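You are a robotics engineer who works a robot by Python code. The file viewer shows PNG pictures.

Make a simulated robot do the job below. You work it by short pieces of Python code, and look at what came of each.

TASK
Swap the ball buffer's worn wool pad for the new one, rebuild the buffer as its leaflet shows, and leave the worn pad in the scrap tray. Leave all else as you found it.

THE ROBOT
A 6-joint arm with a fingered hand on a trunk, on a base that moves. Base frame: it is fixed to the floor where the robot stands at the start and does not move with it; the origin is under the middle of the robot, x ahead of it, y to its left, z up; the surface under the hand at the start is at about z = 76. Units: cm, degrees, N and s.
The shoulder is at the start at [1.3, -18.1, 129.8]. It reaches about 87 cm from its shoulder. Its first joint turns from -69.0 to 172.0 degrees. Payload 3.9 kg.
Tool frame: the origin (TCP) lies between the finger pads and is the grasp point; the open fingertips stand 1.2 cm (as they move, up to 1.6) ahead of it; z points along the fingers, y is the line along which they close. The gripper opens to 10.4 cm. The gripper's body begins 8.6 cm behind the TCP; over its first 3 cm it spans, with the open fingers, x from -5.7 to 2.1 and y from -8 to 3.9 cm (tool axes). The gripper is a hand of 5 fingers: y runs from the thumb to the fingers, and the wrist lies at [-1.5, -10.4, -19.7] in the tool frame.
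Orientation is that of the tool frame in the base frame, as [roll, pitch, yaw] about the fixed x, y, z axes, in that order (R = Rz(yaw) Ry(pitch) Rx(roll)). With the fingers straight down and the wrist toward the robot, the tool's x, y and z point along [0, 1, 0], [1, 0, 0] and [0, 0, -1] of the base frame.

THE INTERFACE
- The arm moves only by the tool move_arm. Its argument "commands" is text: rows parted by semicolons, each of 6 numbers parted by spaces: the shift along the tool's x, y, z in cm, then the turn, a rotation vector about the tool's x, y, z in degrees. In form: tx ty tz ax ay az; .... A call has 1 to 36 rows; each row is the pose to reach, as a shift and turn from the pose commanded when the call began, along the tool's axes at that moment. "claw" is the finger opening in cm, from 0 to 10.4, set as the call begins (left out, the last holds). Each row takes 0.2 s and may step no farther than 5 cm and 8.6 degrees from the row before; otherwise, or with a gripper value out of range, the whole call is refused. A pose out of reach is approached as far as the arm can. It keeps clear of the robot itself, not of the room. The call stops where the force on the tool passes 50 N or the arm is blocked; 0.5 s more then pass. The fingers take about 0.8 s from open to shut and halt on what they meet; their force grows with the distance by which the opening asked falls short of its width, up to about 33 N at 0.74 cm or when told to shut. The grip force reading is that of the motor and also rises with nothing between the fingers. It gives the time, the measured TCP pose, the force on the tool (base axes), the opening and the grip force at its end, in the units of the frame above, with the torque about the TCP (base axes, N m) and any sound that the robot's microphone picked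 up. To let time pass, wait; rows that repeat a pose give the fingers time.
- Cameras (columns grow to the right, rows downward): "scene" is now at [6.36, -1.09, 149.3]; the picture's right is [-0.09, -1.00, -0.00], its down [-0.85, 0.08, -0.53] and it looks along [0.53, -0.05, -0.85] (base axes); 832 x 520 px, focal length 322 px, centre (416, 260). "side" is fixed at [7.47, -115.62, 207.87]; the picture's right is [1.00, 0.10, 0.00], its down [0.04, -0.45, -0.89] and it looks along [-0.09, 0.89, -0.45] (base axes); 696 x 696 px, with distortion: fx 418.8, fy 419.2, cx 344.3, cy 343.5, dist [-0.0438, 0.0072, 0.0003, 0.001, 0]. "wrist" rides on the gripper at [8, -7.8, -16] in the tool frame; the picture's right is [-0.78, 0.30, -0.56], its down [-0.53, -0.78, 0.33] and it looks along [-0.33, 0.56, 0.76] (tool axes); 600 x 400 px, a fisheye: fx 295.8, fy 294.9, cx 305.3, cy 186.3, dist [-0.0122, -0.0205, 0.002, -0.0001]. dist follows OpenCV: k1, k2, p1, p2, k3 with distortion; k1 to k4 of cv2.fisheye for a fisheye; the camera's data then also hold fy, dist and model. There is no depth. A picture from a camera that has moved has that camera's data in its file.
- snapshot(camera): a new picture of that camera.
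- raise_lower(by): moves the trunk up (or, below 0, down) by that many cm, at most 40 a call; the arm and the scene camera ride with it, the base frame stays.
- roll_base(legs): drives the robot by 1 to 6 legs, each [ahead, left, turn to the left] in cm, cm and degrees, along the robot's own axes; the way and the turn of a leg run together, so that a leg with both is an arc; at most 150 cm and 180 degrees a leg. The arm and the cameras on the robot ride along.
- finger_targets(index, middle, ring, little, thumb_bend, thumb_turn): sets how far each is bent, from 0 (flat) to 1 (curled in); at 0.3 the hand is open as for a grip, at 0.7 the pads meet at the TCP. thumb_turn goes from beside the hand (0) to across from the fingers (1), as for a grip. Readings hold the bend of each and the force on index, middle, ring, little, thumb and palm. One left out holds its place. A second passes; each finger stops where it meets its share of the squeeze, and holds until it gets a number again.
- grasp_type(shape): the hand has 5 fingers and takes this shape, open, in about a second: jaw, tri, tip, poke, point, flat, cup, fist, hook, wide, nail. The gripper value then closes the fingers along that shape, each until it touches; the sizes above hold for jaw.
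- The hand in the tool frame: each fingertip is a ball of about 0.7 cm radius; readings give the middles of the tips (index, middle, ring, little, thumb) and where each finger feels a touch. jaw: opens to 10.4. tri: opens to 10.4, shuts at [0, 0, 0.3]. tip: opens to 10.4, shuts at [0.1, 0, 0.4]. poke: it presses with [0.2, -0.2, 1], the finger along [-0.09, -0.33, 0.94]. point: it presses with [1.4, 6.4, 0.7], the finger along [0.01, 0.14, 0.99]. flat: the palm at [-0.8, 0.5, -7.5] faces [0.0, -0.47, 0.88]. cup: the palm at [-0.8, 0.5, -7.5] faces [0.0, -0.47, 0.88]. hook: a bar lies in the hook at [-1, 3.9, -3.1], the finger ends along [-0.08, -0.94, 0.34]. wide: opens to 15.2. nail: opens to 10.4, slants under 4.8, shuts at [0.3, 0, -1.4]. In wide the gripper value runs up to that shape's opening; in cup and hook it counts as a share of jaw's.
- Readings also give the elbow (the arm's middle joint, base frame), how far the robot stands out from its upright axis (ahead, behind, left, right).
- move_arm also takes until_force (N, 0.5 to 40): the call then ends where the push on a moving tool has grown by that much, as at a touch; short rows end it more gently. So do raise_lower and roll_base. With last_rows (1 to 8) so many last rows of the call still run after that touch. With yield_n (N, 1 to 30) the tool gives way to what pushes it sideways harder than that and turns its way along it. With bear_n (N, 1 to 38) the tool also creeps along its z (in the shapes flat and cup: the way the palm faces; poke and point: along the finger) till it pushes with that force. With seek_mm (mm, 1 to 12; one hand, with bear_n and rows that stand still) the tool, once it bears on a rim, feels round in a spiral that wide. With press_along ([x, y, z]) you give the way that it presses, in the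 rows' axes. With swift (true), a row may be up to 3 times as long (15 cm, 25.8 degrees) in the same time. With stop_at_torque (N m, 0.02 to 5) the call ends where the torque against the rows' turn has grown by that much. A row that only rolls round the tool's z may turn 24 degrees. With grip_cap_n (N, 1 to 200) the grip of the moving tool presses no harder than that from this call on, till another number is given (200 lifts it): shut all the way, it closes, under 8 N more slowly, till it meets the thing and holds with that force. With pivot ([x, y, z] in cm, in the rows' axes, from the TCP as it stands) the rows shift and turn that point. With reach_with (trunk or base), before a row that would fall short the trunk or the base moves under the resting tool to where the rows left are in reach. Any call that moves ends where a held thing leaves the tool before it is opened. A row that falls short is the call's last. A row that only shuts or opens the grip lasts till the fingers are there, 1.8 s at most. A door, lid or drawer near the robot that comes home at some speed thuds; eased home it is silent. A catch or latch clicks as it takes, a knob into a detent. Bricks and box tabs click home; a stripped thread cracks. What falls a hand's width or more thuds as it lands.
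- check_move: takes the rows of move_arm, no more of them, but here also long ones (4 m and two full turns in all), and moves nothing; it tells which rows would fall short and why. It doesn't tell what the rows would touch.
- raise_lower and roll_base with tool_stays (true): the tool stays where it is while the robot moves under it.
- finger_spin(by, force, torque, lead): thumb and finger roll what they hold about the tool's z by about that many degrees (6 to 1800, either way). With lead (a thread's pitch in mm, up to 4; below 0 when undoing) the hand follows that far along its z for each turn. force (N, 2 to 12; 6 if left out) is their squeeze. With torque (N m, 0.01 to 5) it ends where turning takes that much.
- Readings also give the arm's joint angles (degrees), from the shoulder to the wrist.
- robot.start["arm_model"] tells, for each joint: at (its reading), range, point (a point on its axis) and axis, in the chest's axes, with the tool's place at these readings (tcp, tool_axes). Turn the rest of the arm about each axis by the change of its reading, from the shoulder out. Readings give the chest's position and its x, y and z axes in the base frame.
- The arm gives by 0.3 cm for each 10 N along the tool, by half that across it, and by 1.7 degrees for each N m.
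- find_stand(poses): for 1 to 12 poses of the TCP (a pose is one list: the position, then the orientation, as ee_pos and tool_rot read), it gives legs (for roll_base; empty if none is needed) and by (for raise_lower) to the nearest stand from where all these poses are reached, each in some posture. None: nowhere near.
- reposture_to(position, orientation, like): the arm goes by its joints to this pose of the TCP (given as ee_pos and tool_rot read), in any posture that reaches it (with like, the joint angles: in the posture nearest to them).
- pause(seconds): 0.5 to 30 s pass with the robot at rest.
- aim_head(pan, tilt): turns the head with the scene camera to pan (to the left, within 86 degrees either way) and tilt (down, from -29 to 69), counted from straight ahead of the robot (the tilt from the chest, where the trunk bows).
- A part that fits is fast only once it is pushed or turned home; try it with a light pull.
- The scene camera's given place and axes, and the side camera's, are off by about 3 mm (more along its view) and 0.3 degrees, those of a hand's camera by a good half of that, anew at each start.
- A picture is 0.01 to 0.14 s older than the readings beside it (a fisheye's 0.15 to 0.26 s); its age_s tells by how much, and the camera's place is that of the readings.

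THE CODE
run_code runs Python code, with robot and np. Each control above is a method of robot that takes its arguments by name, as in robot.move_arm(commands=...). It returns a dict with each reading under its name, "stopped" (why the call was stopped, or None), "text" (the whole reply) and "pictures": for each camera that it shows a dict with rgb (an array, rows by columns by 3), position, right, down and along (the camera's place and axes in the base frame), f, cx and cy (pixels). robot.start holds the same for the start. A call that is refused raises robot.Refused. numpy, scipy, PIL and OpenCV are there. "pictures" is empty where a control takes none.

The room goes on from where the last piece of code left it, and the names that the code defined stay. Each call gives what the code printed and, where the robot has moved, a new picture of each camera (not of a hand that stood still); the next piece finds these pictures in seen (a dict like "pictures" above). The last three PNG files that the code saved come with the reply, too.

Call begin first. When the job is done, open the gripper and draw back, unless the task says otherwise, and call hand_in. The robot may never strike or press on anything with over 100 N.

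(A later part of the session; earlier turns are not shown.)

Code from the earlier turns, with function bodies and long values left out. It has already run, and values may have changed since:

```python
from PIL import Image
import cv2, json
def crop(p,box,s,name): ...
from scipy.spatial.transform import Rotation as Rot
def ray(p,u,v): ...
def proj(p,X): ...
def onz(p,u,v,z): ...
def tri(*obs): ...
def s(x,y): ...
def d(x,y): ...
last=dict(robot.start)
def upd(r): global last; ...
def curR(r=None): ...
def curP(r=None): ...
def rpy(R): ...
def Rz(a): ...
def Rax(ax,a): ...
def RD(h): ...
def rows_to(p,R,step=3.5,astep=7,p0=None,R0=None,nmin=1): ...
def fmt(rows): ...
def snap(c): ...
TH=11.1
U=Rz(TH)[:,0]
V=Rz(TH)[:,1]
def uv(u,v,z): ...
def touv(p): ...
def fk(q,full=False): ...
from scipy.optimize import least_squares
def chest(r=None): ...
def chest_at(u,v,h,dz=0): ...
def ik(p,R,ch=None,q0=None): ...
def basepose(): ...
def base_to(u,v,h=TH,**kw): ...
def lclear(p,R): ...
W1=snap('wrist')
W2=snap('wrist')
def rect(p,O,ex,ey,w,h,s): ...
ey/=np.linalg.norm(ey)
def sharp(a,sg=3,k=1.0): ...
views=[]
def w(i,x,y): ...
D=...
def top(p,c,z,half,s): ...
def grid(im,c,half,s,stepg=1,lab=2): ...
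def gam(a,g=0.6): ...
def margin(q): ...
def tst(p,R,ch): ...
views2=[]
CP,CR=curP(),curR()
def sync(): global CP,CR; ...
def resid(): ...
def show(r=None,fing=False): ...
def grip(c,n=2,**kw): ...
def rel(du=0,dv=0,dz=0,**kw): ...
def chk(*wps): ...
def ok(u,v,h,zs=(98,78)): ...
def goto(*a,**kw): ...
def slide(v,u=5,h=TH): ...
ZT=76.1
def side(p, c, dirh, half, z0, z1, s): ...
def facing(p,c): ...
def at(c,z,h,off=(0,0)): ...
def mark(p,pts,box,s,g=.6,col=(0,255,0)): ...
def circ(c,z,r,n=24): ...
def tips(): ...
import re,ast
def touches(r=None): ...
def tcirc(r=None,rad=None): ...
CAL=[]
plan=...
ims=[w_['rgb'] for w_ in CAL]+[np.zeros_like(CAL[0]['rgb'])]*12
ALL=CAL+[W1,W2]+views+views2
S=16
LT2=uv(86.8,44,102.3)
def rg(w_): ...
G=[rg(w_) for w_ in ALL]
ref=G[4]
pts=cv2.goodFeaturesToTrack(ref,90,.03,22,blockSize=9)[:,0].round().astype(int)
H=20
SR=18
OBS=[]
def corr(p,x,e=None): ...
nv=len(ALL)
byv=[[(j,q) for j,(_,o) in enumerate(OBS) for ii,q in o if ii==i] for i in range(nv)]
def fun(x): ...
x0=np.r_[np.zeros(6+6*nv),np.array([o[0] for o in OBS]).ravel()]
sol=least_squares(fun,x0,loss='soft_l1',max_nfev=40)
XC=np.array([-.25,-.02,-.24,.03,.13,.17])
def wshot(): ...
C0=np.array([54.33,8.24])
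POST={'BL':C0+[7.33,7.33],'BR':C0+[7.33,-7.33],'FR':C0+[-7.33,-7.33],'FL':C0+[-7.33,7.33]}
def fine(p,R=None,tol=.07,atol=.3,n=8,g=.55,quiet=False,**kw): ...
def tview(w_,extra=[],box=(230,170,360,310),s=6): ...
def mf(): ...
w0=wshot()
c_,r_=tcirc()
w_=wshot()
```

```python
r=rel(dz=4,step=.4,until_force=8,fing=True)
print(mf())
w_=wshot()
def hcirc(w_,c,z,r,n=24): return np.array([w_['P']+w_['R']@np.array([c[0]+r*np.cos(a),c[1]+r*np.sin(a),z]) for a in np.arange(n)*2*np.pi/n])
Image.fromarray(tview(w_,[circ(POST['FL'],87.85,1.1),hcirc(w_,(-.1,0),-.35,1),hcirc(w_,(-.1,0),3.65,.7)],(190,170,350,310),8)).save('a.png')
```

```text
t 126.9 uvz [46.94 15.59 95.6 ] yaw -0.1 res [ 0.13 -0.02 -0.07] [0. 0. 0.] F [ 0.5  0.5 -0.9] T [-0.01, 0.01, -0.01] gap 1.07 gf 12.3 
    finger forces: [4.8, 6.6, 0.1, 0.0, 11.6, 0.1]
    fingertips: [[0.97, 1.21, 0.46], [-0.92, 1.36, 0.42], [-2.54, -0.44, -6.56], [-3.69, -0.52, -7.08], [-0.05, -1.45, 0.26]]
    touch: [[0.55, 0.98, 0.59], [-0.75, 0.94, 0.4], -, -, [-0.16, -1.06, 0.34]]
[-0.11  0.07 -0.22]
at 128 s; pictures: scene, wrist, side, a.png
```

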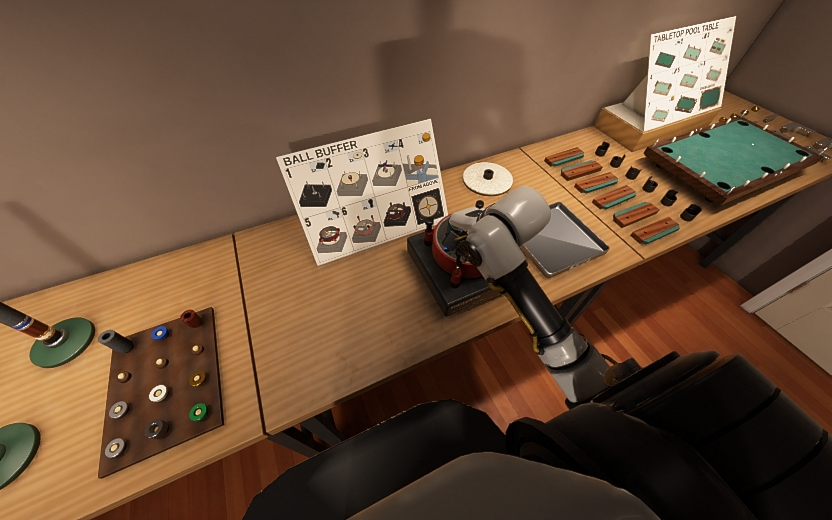

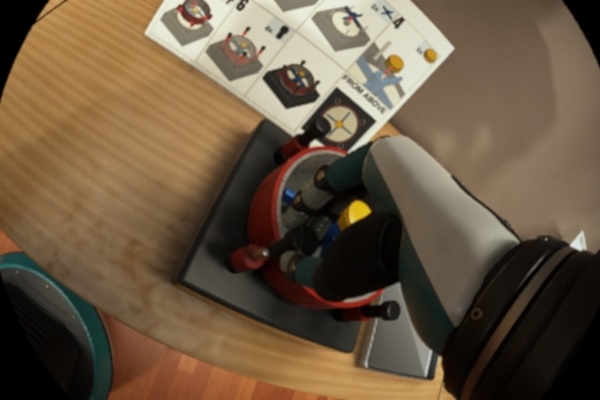

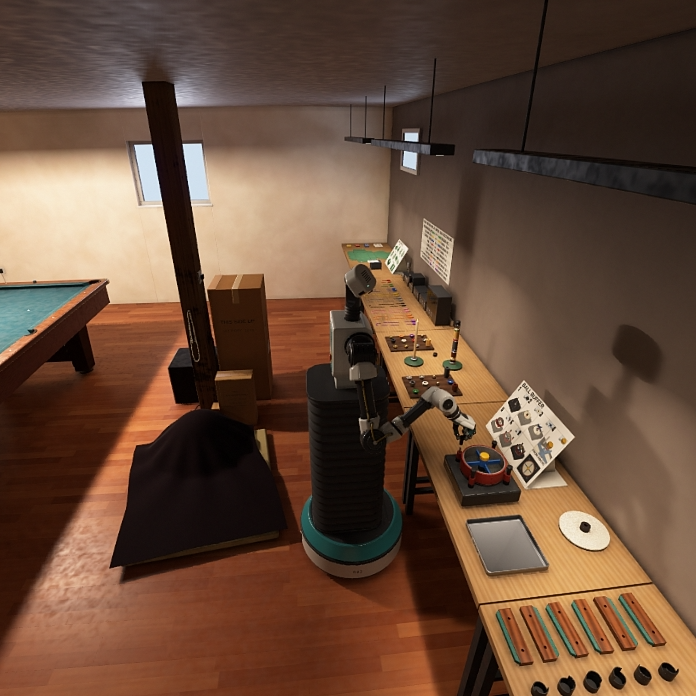

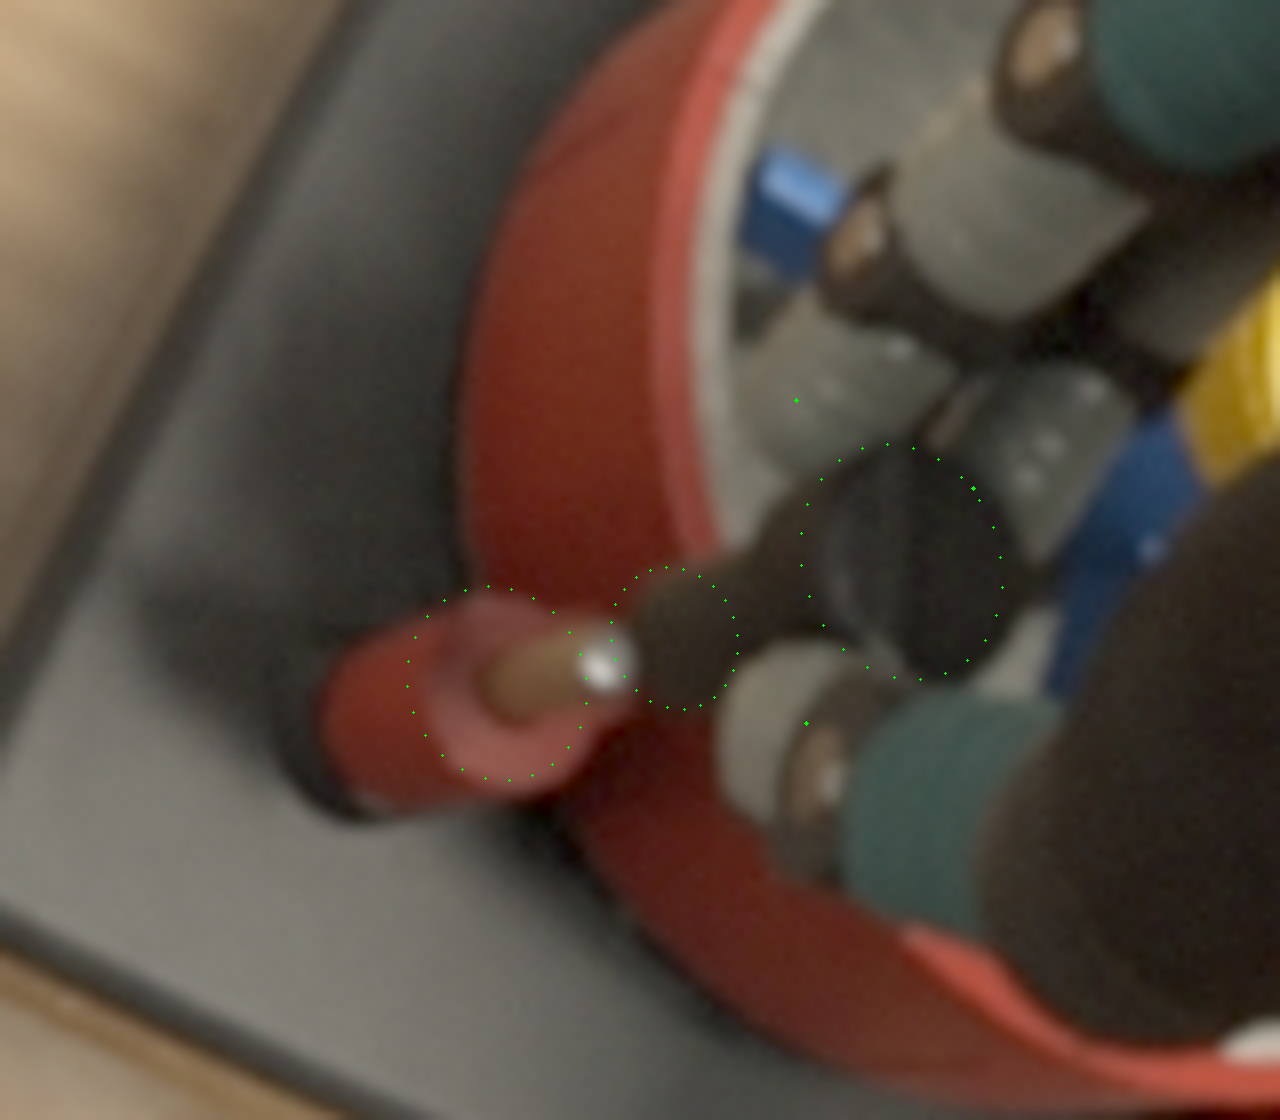

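```python
ZH=99
PARK={}
def setdown(c,h,zexp,openw,f=1.5,name=None,cap=None):
    goto(*at(c,zexp+2.0,h),quiet=True)
    fine(*at(c,zexp+1.0,h),tol=.15,atol=.4,n=4)
    r=rel(dz=-2.0,step=.08,until_force=f)
    F=mf();print('F',F,'z',curP()[2])
    if name: PARK[name]=dict(P=curP(),R=curR(),base=basepose(),touch=touches())
    return r
rel(dz=ZH-CP[2],quiet=True)
slide(62)
goto(*at((41.5,28),ZH-4,0),quiet=True)
setdown((41.5,28),0,ZT+3.65,3.5,name='cFL')
w_=wshot()
Image.fromarray(tview(w_,[hcirc(w_,(-.1,0),-.35,1),hcirc(w_,(-.1,0),3.65,.7)],(190,170,350,310),6)).save('a.png')
```

```text
base (array([ 4.86, 61.4 ]), 10.9) None
fine 1 err [ 0.04 -0.    0.1 ] [ 0.12 -0.08 -0.  ] at [41.54 28.   80.85]
t 140.2 uvz [41.47 27.78 79.75] yaw -0.0 res [-0.02 -0.1   0.96] [ 0.4 -0.2 -0. ] F [0.5 0.7 0.3] T [0.01, 0.02, 0.04] gap 1.26 gf 11.7 STOP stopped in row 18: the force on the tool changed by as much as was asked; the commanded pose now lies on the row's line, as far along as the tool got
    touch: [[0.52, 0.9, 0.52], [-0.58, 1.0, 0.38], -, -, [-0.04, -1.07, 0.2]]
    stopped in row 18: the force on the tool changed by as much as was asked; the commanded pose now lies on the row's line, as far along as the tool got
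F [-0.34 -0.15  0.32] z 79.75
at 141 s; pictures: scene, wrist, side, a.png
```

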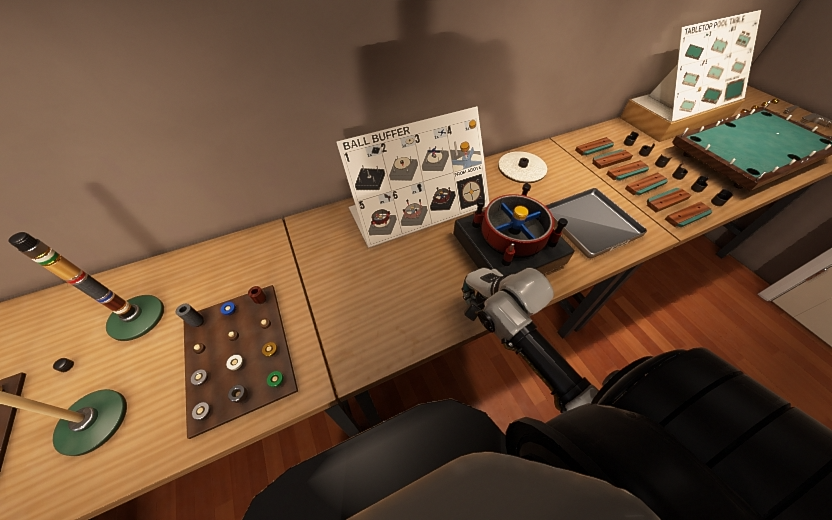

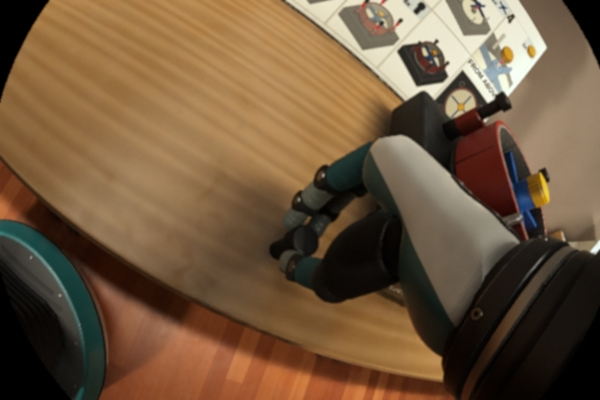

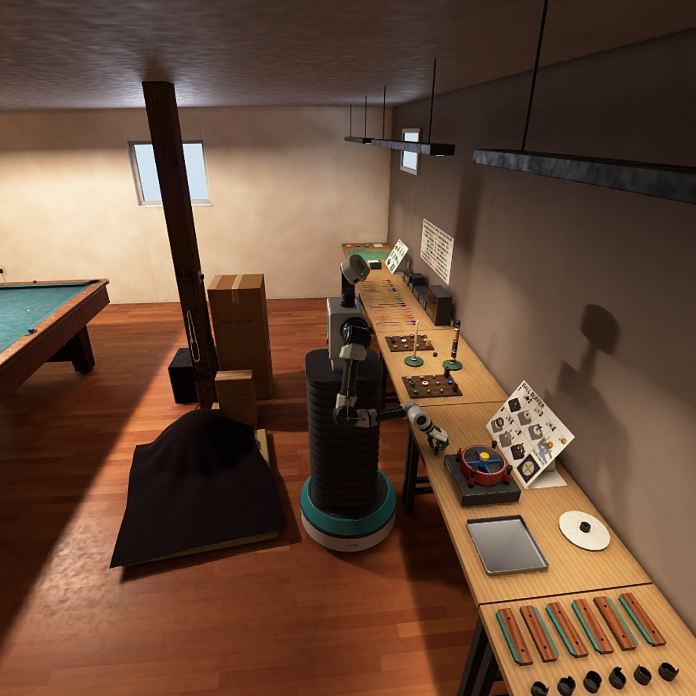

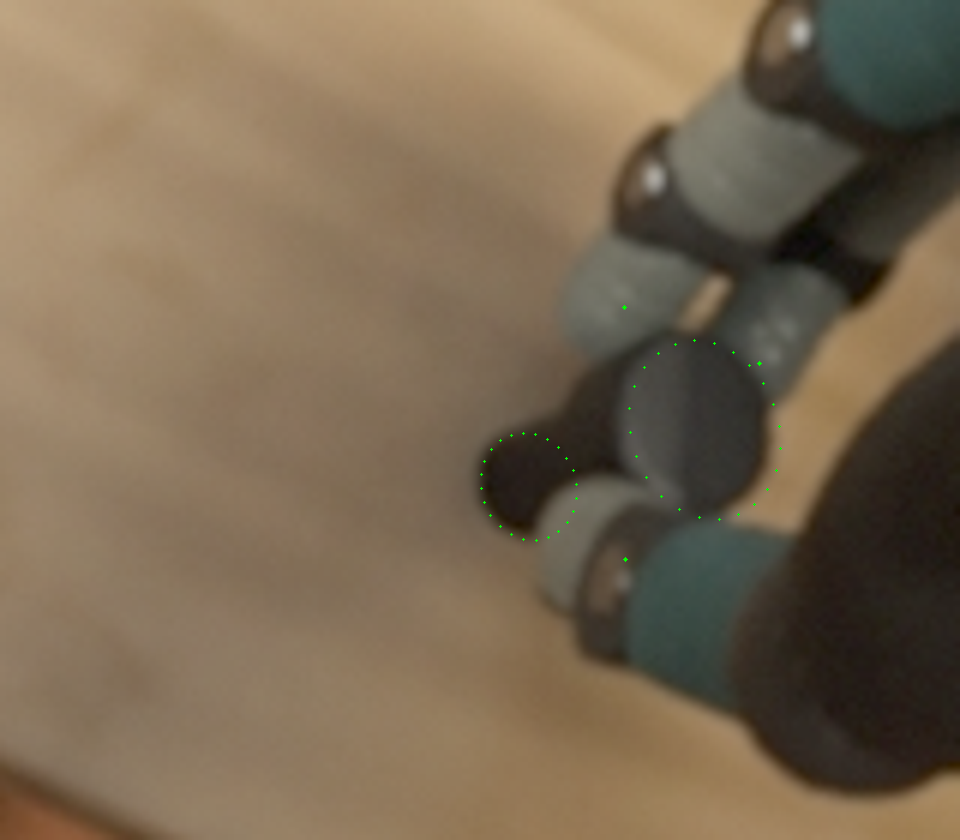

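```python
grip(3.6,n=4)
w0=wshot()
rel(dz=3,step=.6,quiet=True)
w1=wshot()
rel(dz=ZH-CP[2],quiet=True)
cc=touv(PARK['cFL']['P'])[:2]
Image.fromarray(np.hstack([tview(x,[circ(cc,ZT+4,1),circ(cc,ZT,.7)],(210,170,340,310)) for x in(w0,w1)])).save('a.png')
```

```text
t 143.3 uvz [41.47 27.78 79.72] yaw -0.0 res [ 0.    0.   -0.03] [0. 0. 0.] F [0.  0.2 0.1] T [0.02, -0.01, -0.03] gap 3.6 gf 0.1 
    mean force: [0.02, 0.18, -0.05]
    finger forces: [0.0, 0.0, 0.0, 0.1, 0.0, 0.0]
    fingertips: [[0.86, 2.5, 0.42], [-0.74, 2.59, 0.4], [-2.47, -0.65, -5.48], [-3.55, -0.78, -6.21], [0.03, -2.58, 0.26]]
t 147.4 uvz [41.43 28.21 96.36] yaw -0.0 res [-0.05  0.44 -2.64] [0. 0. 0.] F [ 0.9  0.4 -0.3] T [-0.01, 0.0, 0.01] gap 3.6 gf 0.1 
    out of reach, approached as far as the arm can: row 5 (row 5: the arm can't take that pose from this posture; short by 2.4 cm and 0.0 degrees)
!!! SHORT
t 147.4 uvz [41.43 28.21 96.36] yaw -0.0 res [-0.05  0.44 -2.64] [0. 0. 0.] F [ 0.9  0.4 -0.3] T [-0.01, 0.0, 0.01] gap 3.6 gf 0.1 
    out of reach, approached as far as the arm can: row 5 (row 5: the arm can't take that pose from this posture; short by 2.4 cm and 0.0 degrees)
Traceback (most recent call last):
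  File "code25", line 6, in <module>
    rel(dz=ZH-CP[2],quiet=True)
    ~~~^^^^^^^^^^^^^^^^^^^^^^^^
  File "code13", line 30, in rel
    def rel(du=0,dv=0,dz=0,**kw): return goto(CP+uv(du,dv,dz),**kw)
                                         ~~~~^^^^^^^^^^^^^^^^^^^^^^
  File "code16", line 7, in goto
    print('!!! SHORT');show(r);sync(); raise RuntimeError('short')
                                       ^^^^^^^^^^^^^^^^^^^^^^^^^^^
RuntimeError: short
at 147 s; pictures: scene, wrist, side
```

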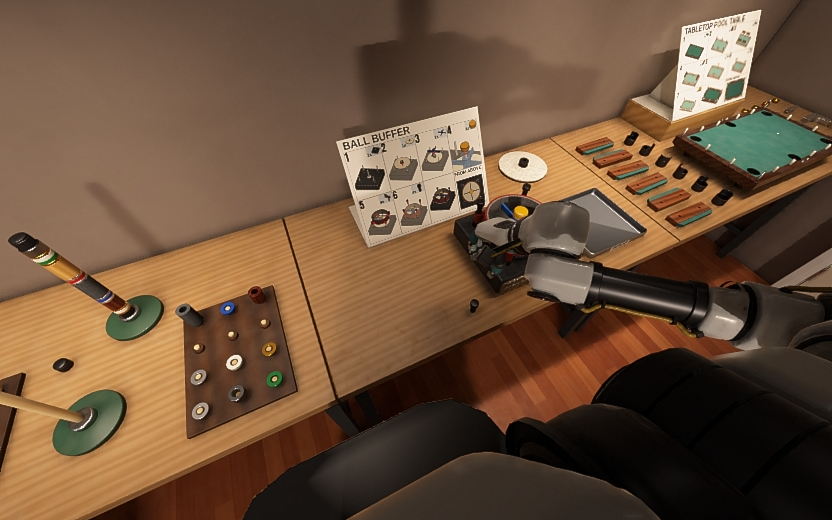

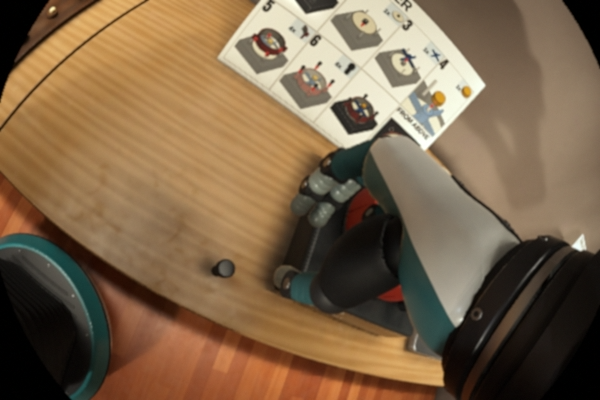

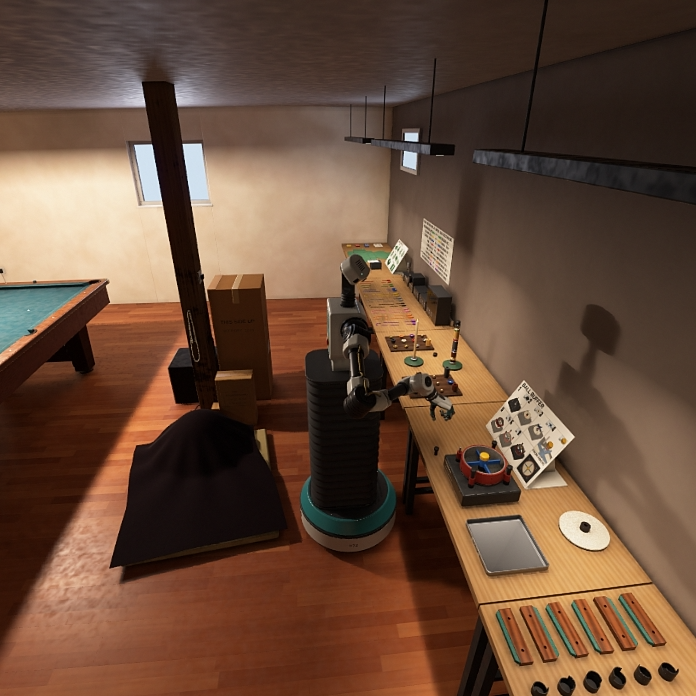

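```python
print(last['joint angles'])
for u in(42,45,48,52):print(u,*ik(*at((u,28),96.4,0)))
goto(*at((48,28),94,0));print(last['joint angles'])
goto(*at((54,28),ZH,0));print(last['joint angles'])
cc=touv(PARK['cFL']['P'])[:2]
Image.fromarray(np.hstack([tview(x,[circ(cc,ZT+4,1),circ(cc,ZT,.7)],(210,170,340,310)) for x in(w0,w1)])).save('a.png')
```

```text
[-28.5, 71.5, 0.0, 136.1, 27.1, -57.1, 54.1]
42 [-22.22  62.31   0.   134.95  30.   -63.41  44.07] 2.8676315038227587e-13
45 [ -7.86  44.56   0.   130.03  30.49 -77.03  27.33] 3.5833125647022045e-14
48 [  0.93  35.68   0.   124.29  28.29 -82.75  19.1 ] 2.117706209492759e-14
52 [ 10.16  27.92   0.   115.94  24.77 -85.94  11.62] 3.238582739642277e-14
t 149.0 uvz [48.18 27.69 93.97] yaw -0.1 res [ 0.18 -0.31 -0.03] [-0.2  0.4 -0.1] F [ 0.8  0.  -0.9] T [-0.02, 0.01, 0.0] gap 3.6 gf 0.1 
[0.3, 32.5, 0.0, 121.2, 25.7, -80.6, 16.2]
t 150.0 uvz [54.52 27.61 98.85] yaw -0.2 res [ 0.52 -0.39 -0.15] [-0.2  0.4 -0.2] F [-1.2 -0.3  0.4] T [0.01, 0.03, -0.01] gap 3.6 gf 0.2 
[17.5, 25.8, 0.0, 112.6, 24.1, -90.8, 9.4]
at 150 s; pictures: scene, wrist, side, a.png
```

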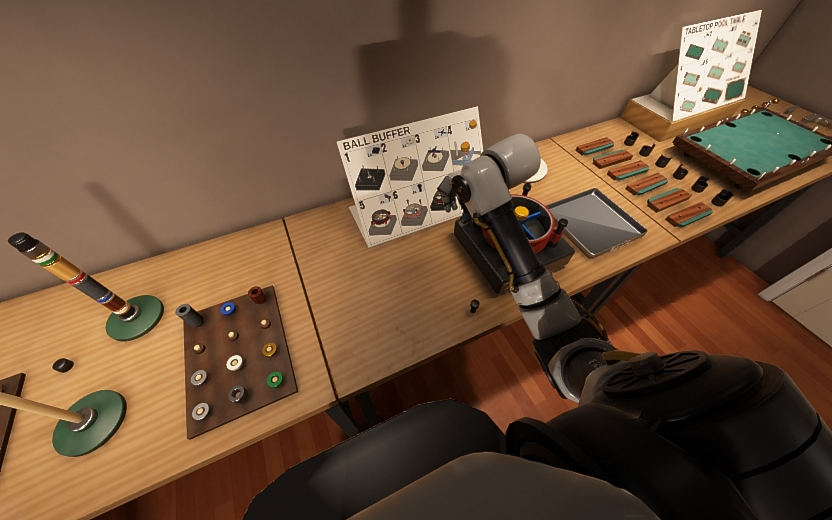

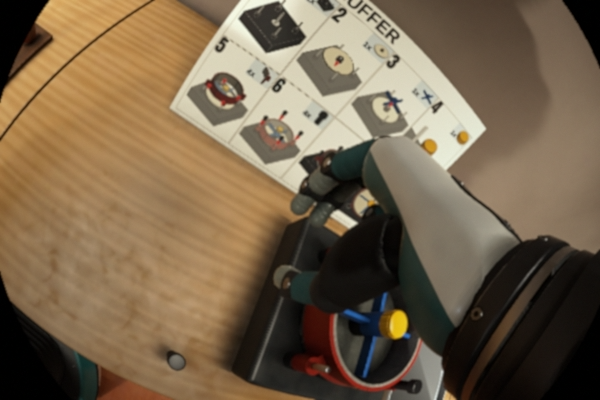

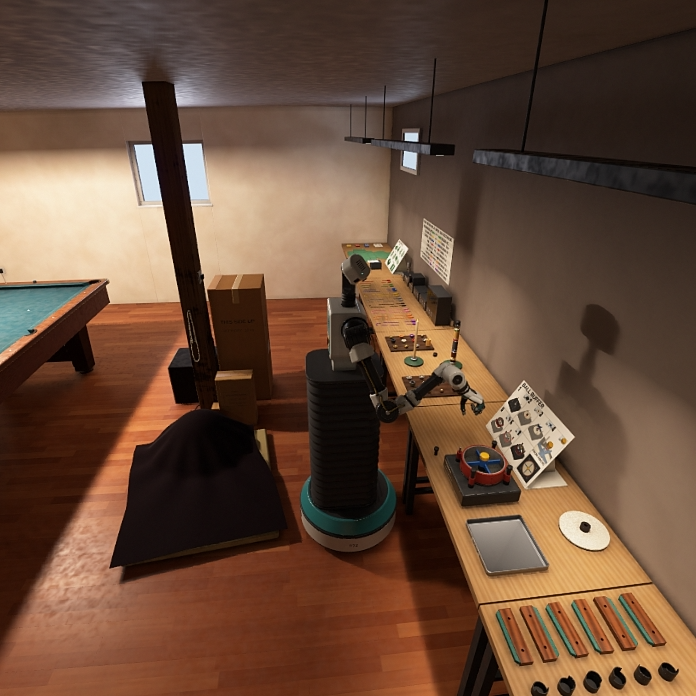

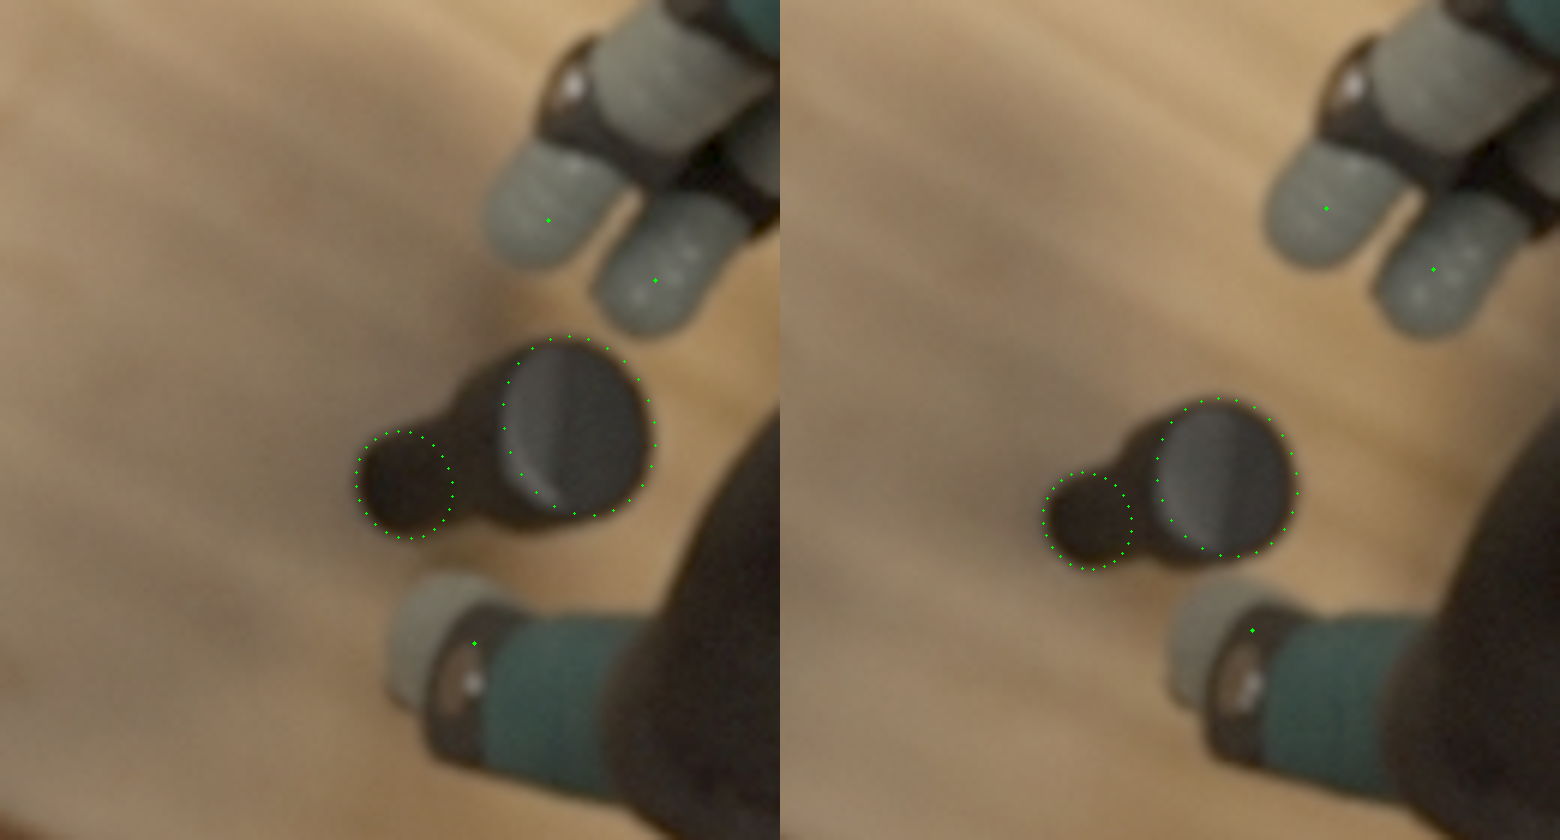

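```python
XC=np.array([-.21,-.03,-.24,.03,.13,.17])
C0=np.array([54.33,8.14]);POST={'BL':C0+[7.33,7.33],'BR':C0+[7.33,-7.33],'FR':C0+[-7.33,-7.33],'FL':C0+[-7.33,7.33]}
def stand(c,h=0):
    return float(c[1]+34-h*8/45), float(np.clip(c[0]-50,0,6))
def travel(c,h=0,z=None,force=False):
    """high carry: slide the base, then bring the tool over c"""
    z=z or ZH
    bv,bu=stand(c,h); (u0,v0),_=basepose()
    if abs(bv-v0)>3 or abs(bu-u0)>2 or force:
        t=touv(CP)
        if t[0]-u0<47: goto(uv(u0+47,t[1],z),quiet=True)
        elif abs(t[2]-z)>.5: goto(uv(t[0],t[1],z),quiet=True)
        slide(bv,bu)
    (u0,v0),_=basepose()
    goto(*at((max(c[0],u0+45),c[1]),z,h),quiet=True)
def pull_cap(k):
    travel(POST[k])
    goto(*at(POST[k],93.6,0),quiet=True,claw=3.8)
    fine(*at(POST[k],91.5,0))
    w0=wshot()
    grip(0,n=6,grip_cap_n=12)
    c_,r_=tcirc();print('touch circ',c_,r_,touv(curP()+curR()@np.r_[c_,0]))
    r=rel(dz=1.0,step=.15,until_force=14)
    r=rel(dz=96-CP[2],step=.4,until_force=8,fing=True)
    w1=wshot()
    Image.fromarray(np.hstack([tview(w0,[circ(POST[k],91.85,1)],(210,170,340,310)),tview(w1,[circ(POST[k],87.85,1.1),hcirc(w1,(0,0),-.35,1),hcirc(w1,(0,0),3.65,.7)],(210,170,340,310))])).save('a.png')
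    assert last['finger_force']>8 and last['finger_gap']>.6 and not r['stopped']
    rel(dz=ZH-CP[2],quiet=True)
def park_cap(k,c):
    travel(c)
    goto(*at(c,90,0),quiet=True)
    setdown(c,0,ZT+3.65,3.5,name='c'+k)
    assert abs(curP()[2]-ZT-3.65)<.4
    grip(3.6,n=4)
    rel(dz=3,step=.6,quiet=True)
    w1=wshot();cc=touv(PARK['c'+k]['P'])[:2]
    Image.fromarray(tview(w1,[circ(cc,ZT+4,1),circ(cc,ZT,.7)],(210,170,340,310),4)).save('b.png')
    rel(dz=90-CP[2],quiet=True)
pull_cap('FR')
```

```text
base (array([ 0.05, 34.89]), 11.0) None
fine 7 err [-0.09 -0.04 -0.12] [0.31 0.47 0.5 ] at [46.91  0.77 91.38]
t 163.9 uvz [46.87  0.74 91.4 ] yaw 0.4 res [-0.2  -0.07 -0.13] [0.  0.2 0.2] F [-0.   1.  -0.4] T [-0.04, -0.04, 0.02] gap 1.61 gf 7.9 
    mean force: [0.41, 0.18, 0.1]
    finger forces: [3.1, 4.4, 0.0, 0.0, 6.7, 0.1]
    fingertips: [[0.77, 1.38, 0.36], [-0.93, 1.44, 0.43], [-2.48, -0.61, -6.39], [-3.61, -0.68, -6.89], [0.05, -1.56, 0.29]]
    touch: [[0.58, 0.96, 0.47], [-0.61, 1.02, 0.51], -, -, [0.02, -1.02, 0.24]]
touch circ [-0.06  0.07] 1.0951992686649785 [46.94  0.68 91.4 ]
t 165.9 uvz [47.    0.88 92.45] yaw 0.4 res [-0.07  0.07 -0.08] [0.1 0.  0.2] F [0.7 0.3 0.5] T [0.01, -0.02, 0.0] gap 1.52 gf 8.8 
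    touch: [[0.52, 0.99, 0.37], [-0.66, 0.98, 0.39], -, -, [-0.01, -1.01, 0.33]]
    heard: pop
t 168.1 uvz [46.94  0.93 95.81] yaw 0.4 res [-0.13  0.12 -0.19] [0.1 0.  0.2] F [ 0.1 -0.   0. ] T [-0.01, 0.0, -0.01] gap 1.52 gf 8.5 
    finger forces: [2.7, 5.0, 0.0, 0.1, 7.1, 0.0]
    fingertips: [[0.91, 1.21, 0.36], [-0.93, 1.44, 0.43], [-2.51, -0.42, -6.58], [-3.65, -0.48, -6.97], [0.0, -1.58, 0.29]]
    touch: [[0.48, 0.91, 0.46], [-0.72, 1.01, 0.4], -, -, [-0.08, -0.98, 0.3]]
at 169 s; pictures: scene, wrist, side, a.png
```

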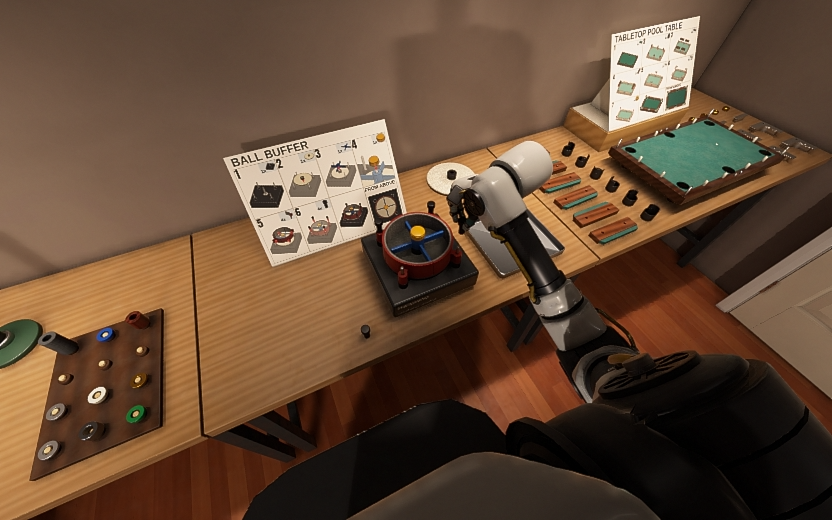

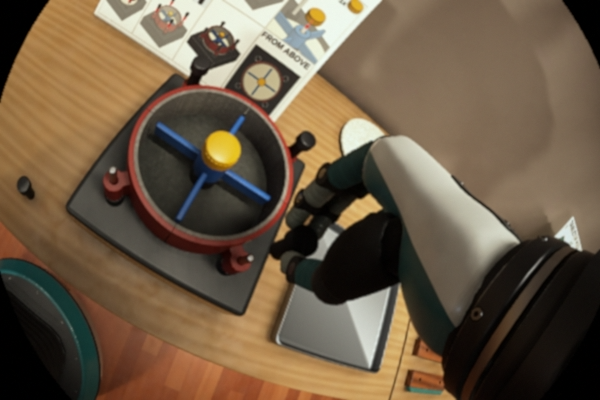

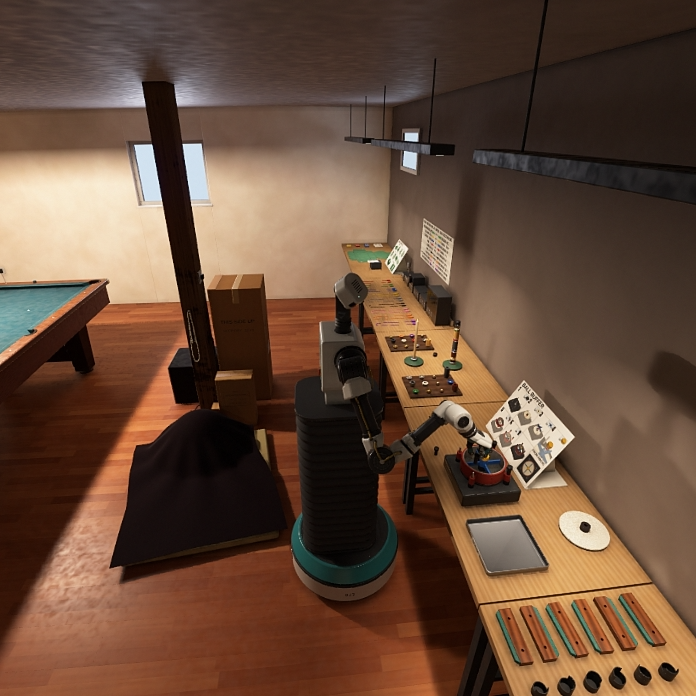

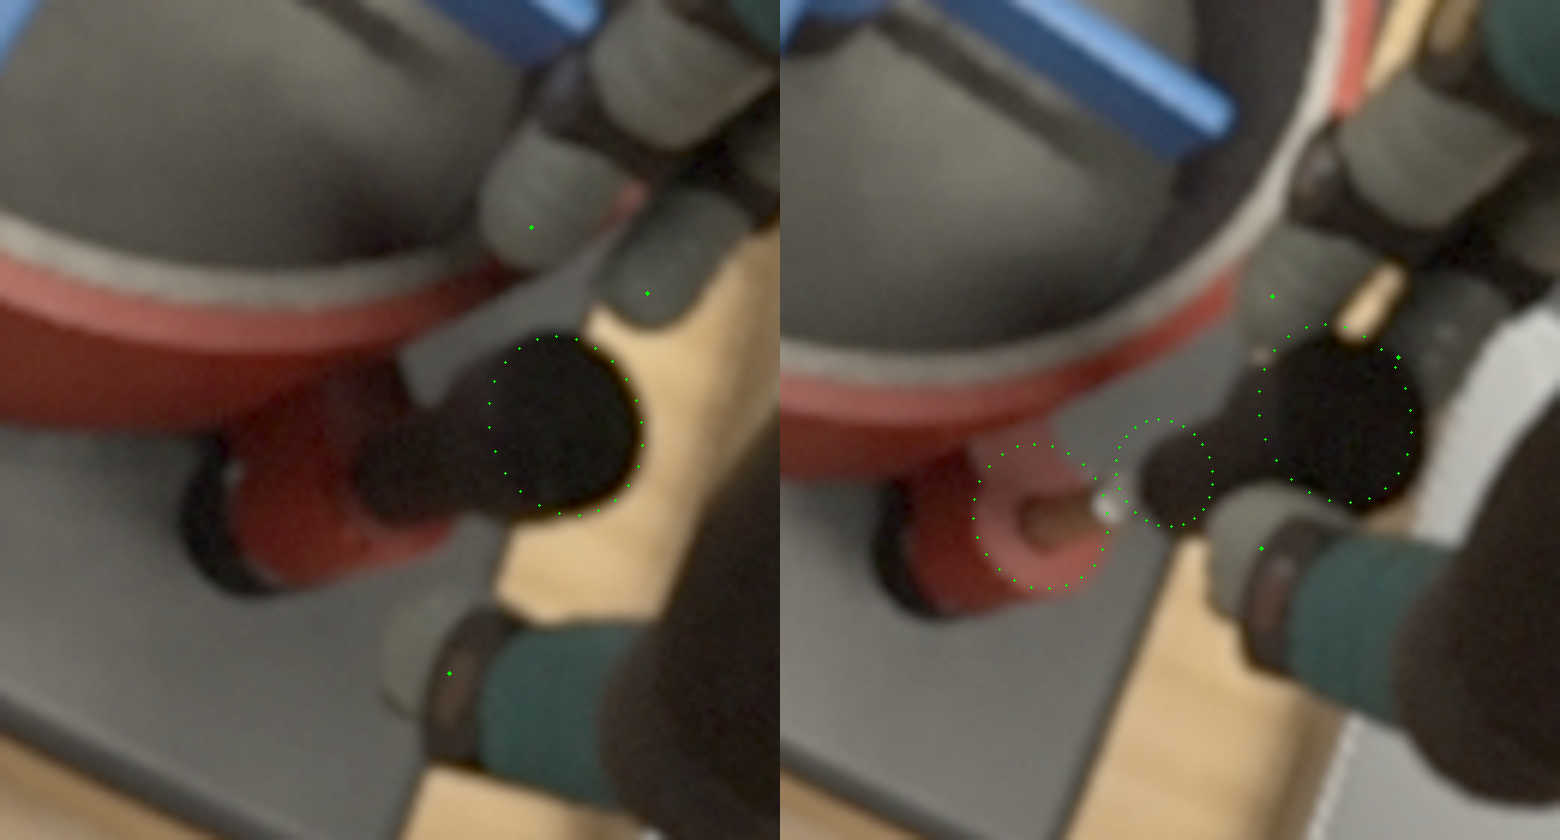

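```python
park_cap('FR',(41.5,35))
```

```text
base (array([ 0.3 , 69.18]), 10.5) None
fine 3 err [-0.08 -0.04 -0.02] [-0.12  0.08  0.3 ] at [41.42 34.96 80.73]
t 181.5 uvz [41.57 35.03 79.67] yaw 0.3 res [ 0.08 -0.14  0.98] [-0.   0.2  0.2] F [0.  0.2 1.4] T [-0.02, 0.01, 0.02] gap 1.54 gf 8.6 STOP stopped in row 17: the force on the tool changed by as much as was asked; the commanded pose now lies on the row's line, as far along as the tool got
    touch: [[0.45, 0.9, 0.41], [-0.65, 0.92, 0.42], -, -, [-0.06, -1.08, 0.23]]
    stopped in row 17: the force on the tool changed by as much as was asked; the commanded pose now lies on the row's line, as far along as the tool got
F [0.02 0.18 0.15] z 79.7
t 184.1 uvz [41.44 35.05 79.71] yaw 0.3 res [-0.13  0.02  0.04] [0. 0. 0.] F [ 0.1 -0.  -0.4] T [0.01, 0.02, 0.0] gap 3.63 gf 0.1 
    mean force: [-0.06, -0.09, 0.15]
    finger forces: [0.1, 0.1, 0.0, 0.0, 0.0, 0.1]
    fingertips: [[0.89, 2.53, 0.46], [-0.91, 2.62, 0.34], [-2.46, -0.73, -5.49], [-3.56, -0.91, -6.11], [0.04, -2.62, 0.33]]
at 188 s; pictures: scene, wrist, side, b.png
```

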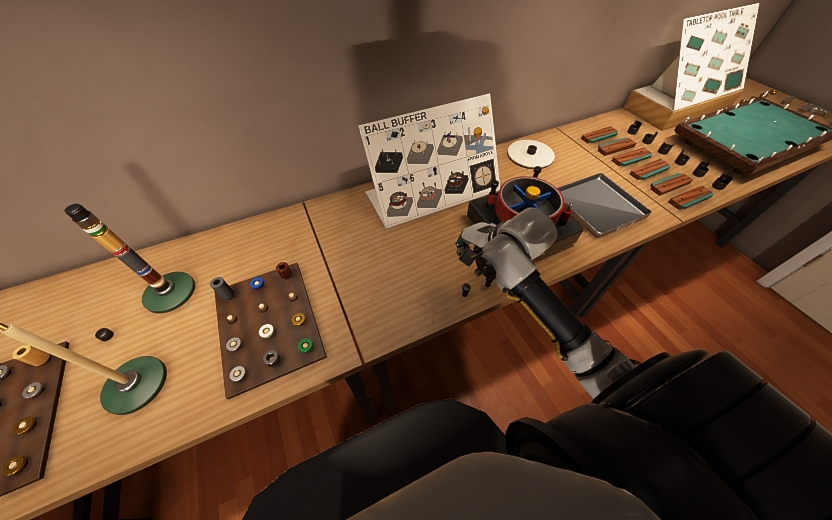

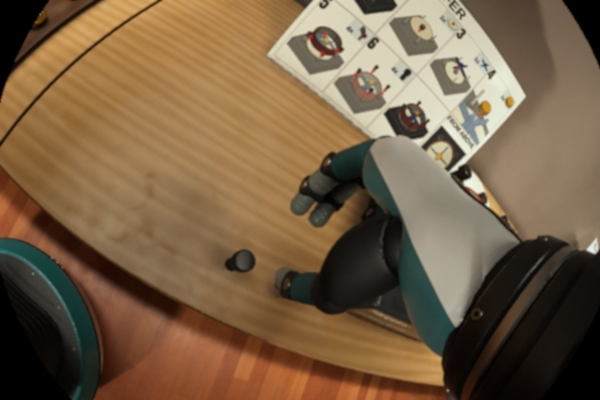

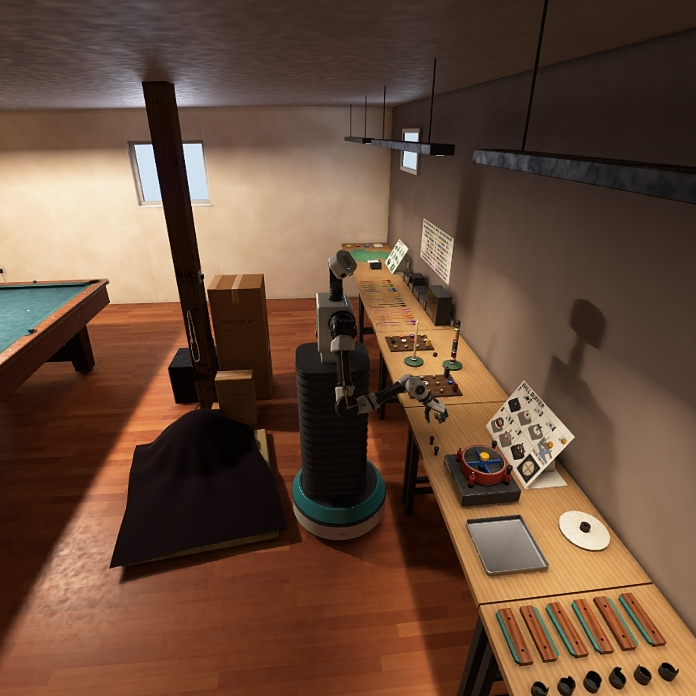

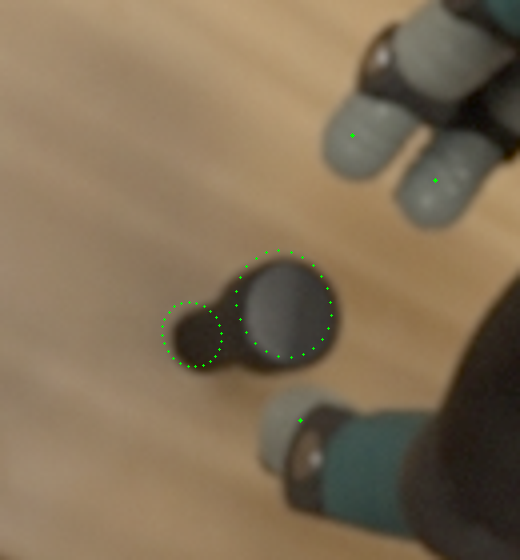

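```python
pull_cap('BL')
```

```text
base (array([ 6. , 48.9]), 10.6) None
fine 7 err [-0.01 -0.07  0.05] [-0.02  0.1   0.1 ] at [61.65 15.4  91.55]
t 203.0 uvz [61.67 15.4  91.57] yaw 0.1 res [-0.03  0.    0.07] [-0.1 -0.2  0.1] F [-0.9  1.2  0.2] T [0.0, -0.05, 0.0] gap 1.45 gf 12.1 
    mean force: [-0.39, 0.6, 0.12]
    finger forces: [4.2, 5.3, 0.1, 0.0, 10.7, 0.1]
    fingertips: [[0.92, 1.31, 0.38], [-0.84, 1.43, 0.36], [-2.49, -0.67, -6.35], [-3.6, -0.7, -7.02], [-0.04, -1.63, 0.34]]
    touch: [[0.6, 0.83, 0.38], [-0.72, 0.81, 0.34], -, -, [-0.19, -1.12, 0.19]]
touch circ [-0.05 -0.04] 1.0865233308046376 [61.62 15.35 91.57]
t 204.8 uvz [61.76 15.28 92.71] yaw -0.0 res [ 0.06 -0.11  0.21] [-0.1 -0.2  0. ] F [-2.   0.2 -0.9] T [0.03, 0.01, -0.01] gap 1.41 gf 12.3 
    touch: [[0.61, 0.89, 0.45], [-0.63, 1.0, 0.47], -, -, [0.02, -0.96, 0.3]]
    heard: pop
t 207.0 uvz [61.7  15.47 96.14] yaw -0.0 res [0.   0.08 0.14] [-0.1 -0.2  0. ] F [-0.9  0.2 -0.4] T [0.01, 0.01, 0.03] gap 1.42 gf 12.2 
    finger forces: [3.5, 6.6, 0.0, 0.0, 10.2, 0.0]
    fingertips: [[0.92, 1.31, 0.38], [-0.95, 1.38, 0.33], [-2.51, -0.47, -6.53], [-3.75, -0.51, -7.19], [0.01, -1.45, 0.31]]
    touch: [[0.57, 0.9, 0.35], [-0.68, 1.02, 0.41], -, -, [-0.02, -1.01, 0.29]]
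at 208 s; pictures: scene, wrist, side, a.png
```

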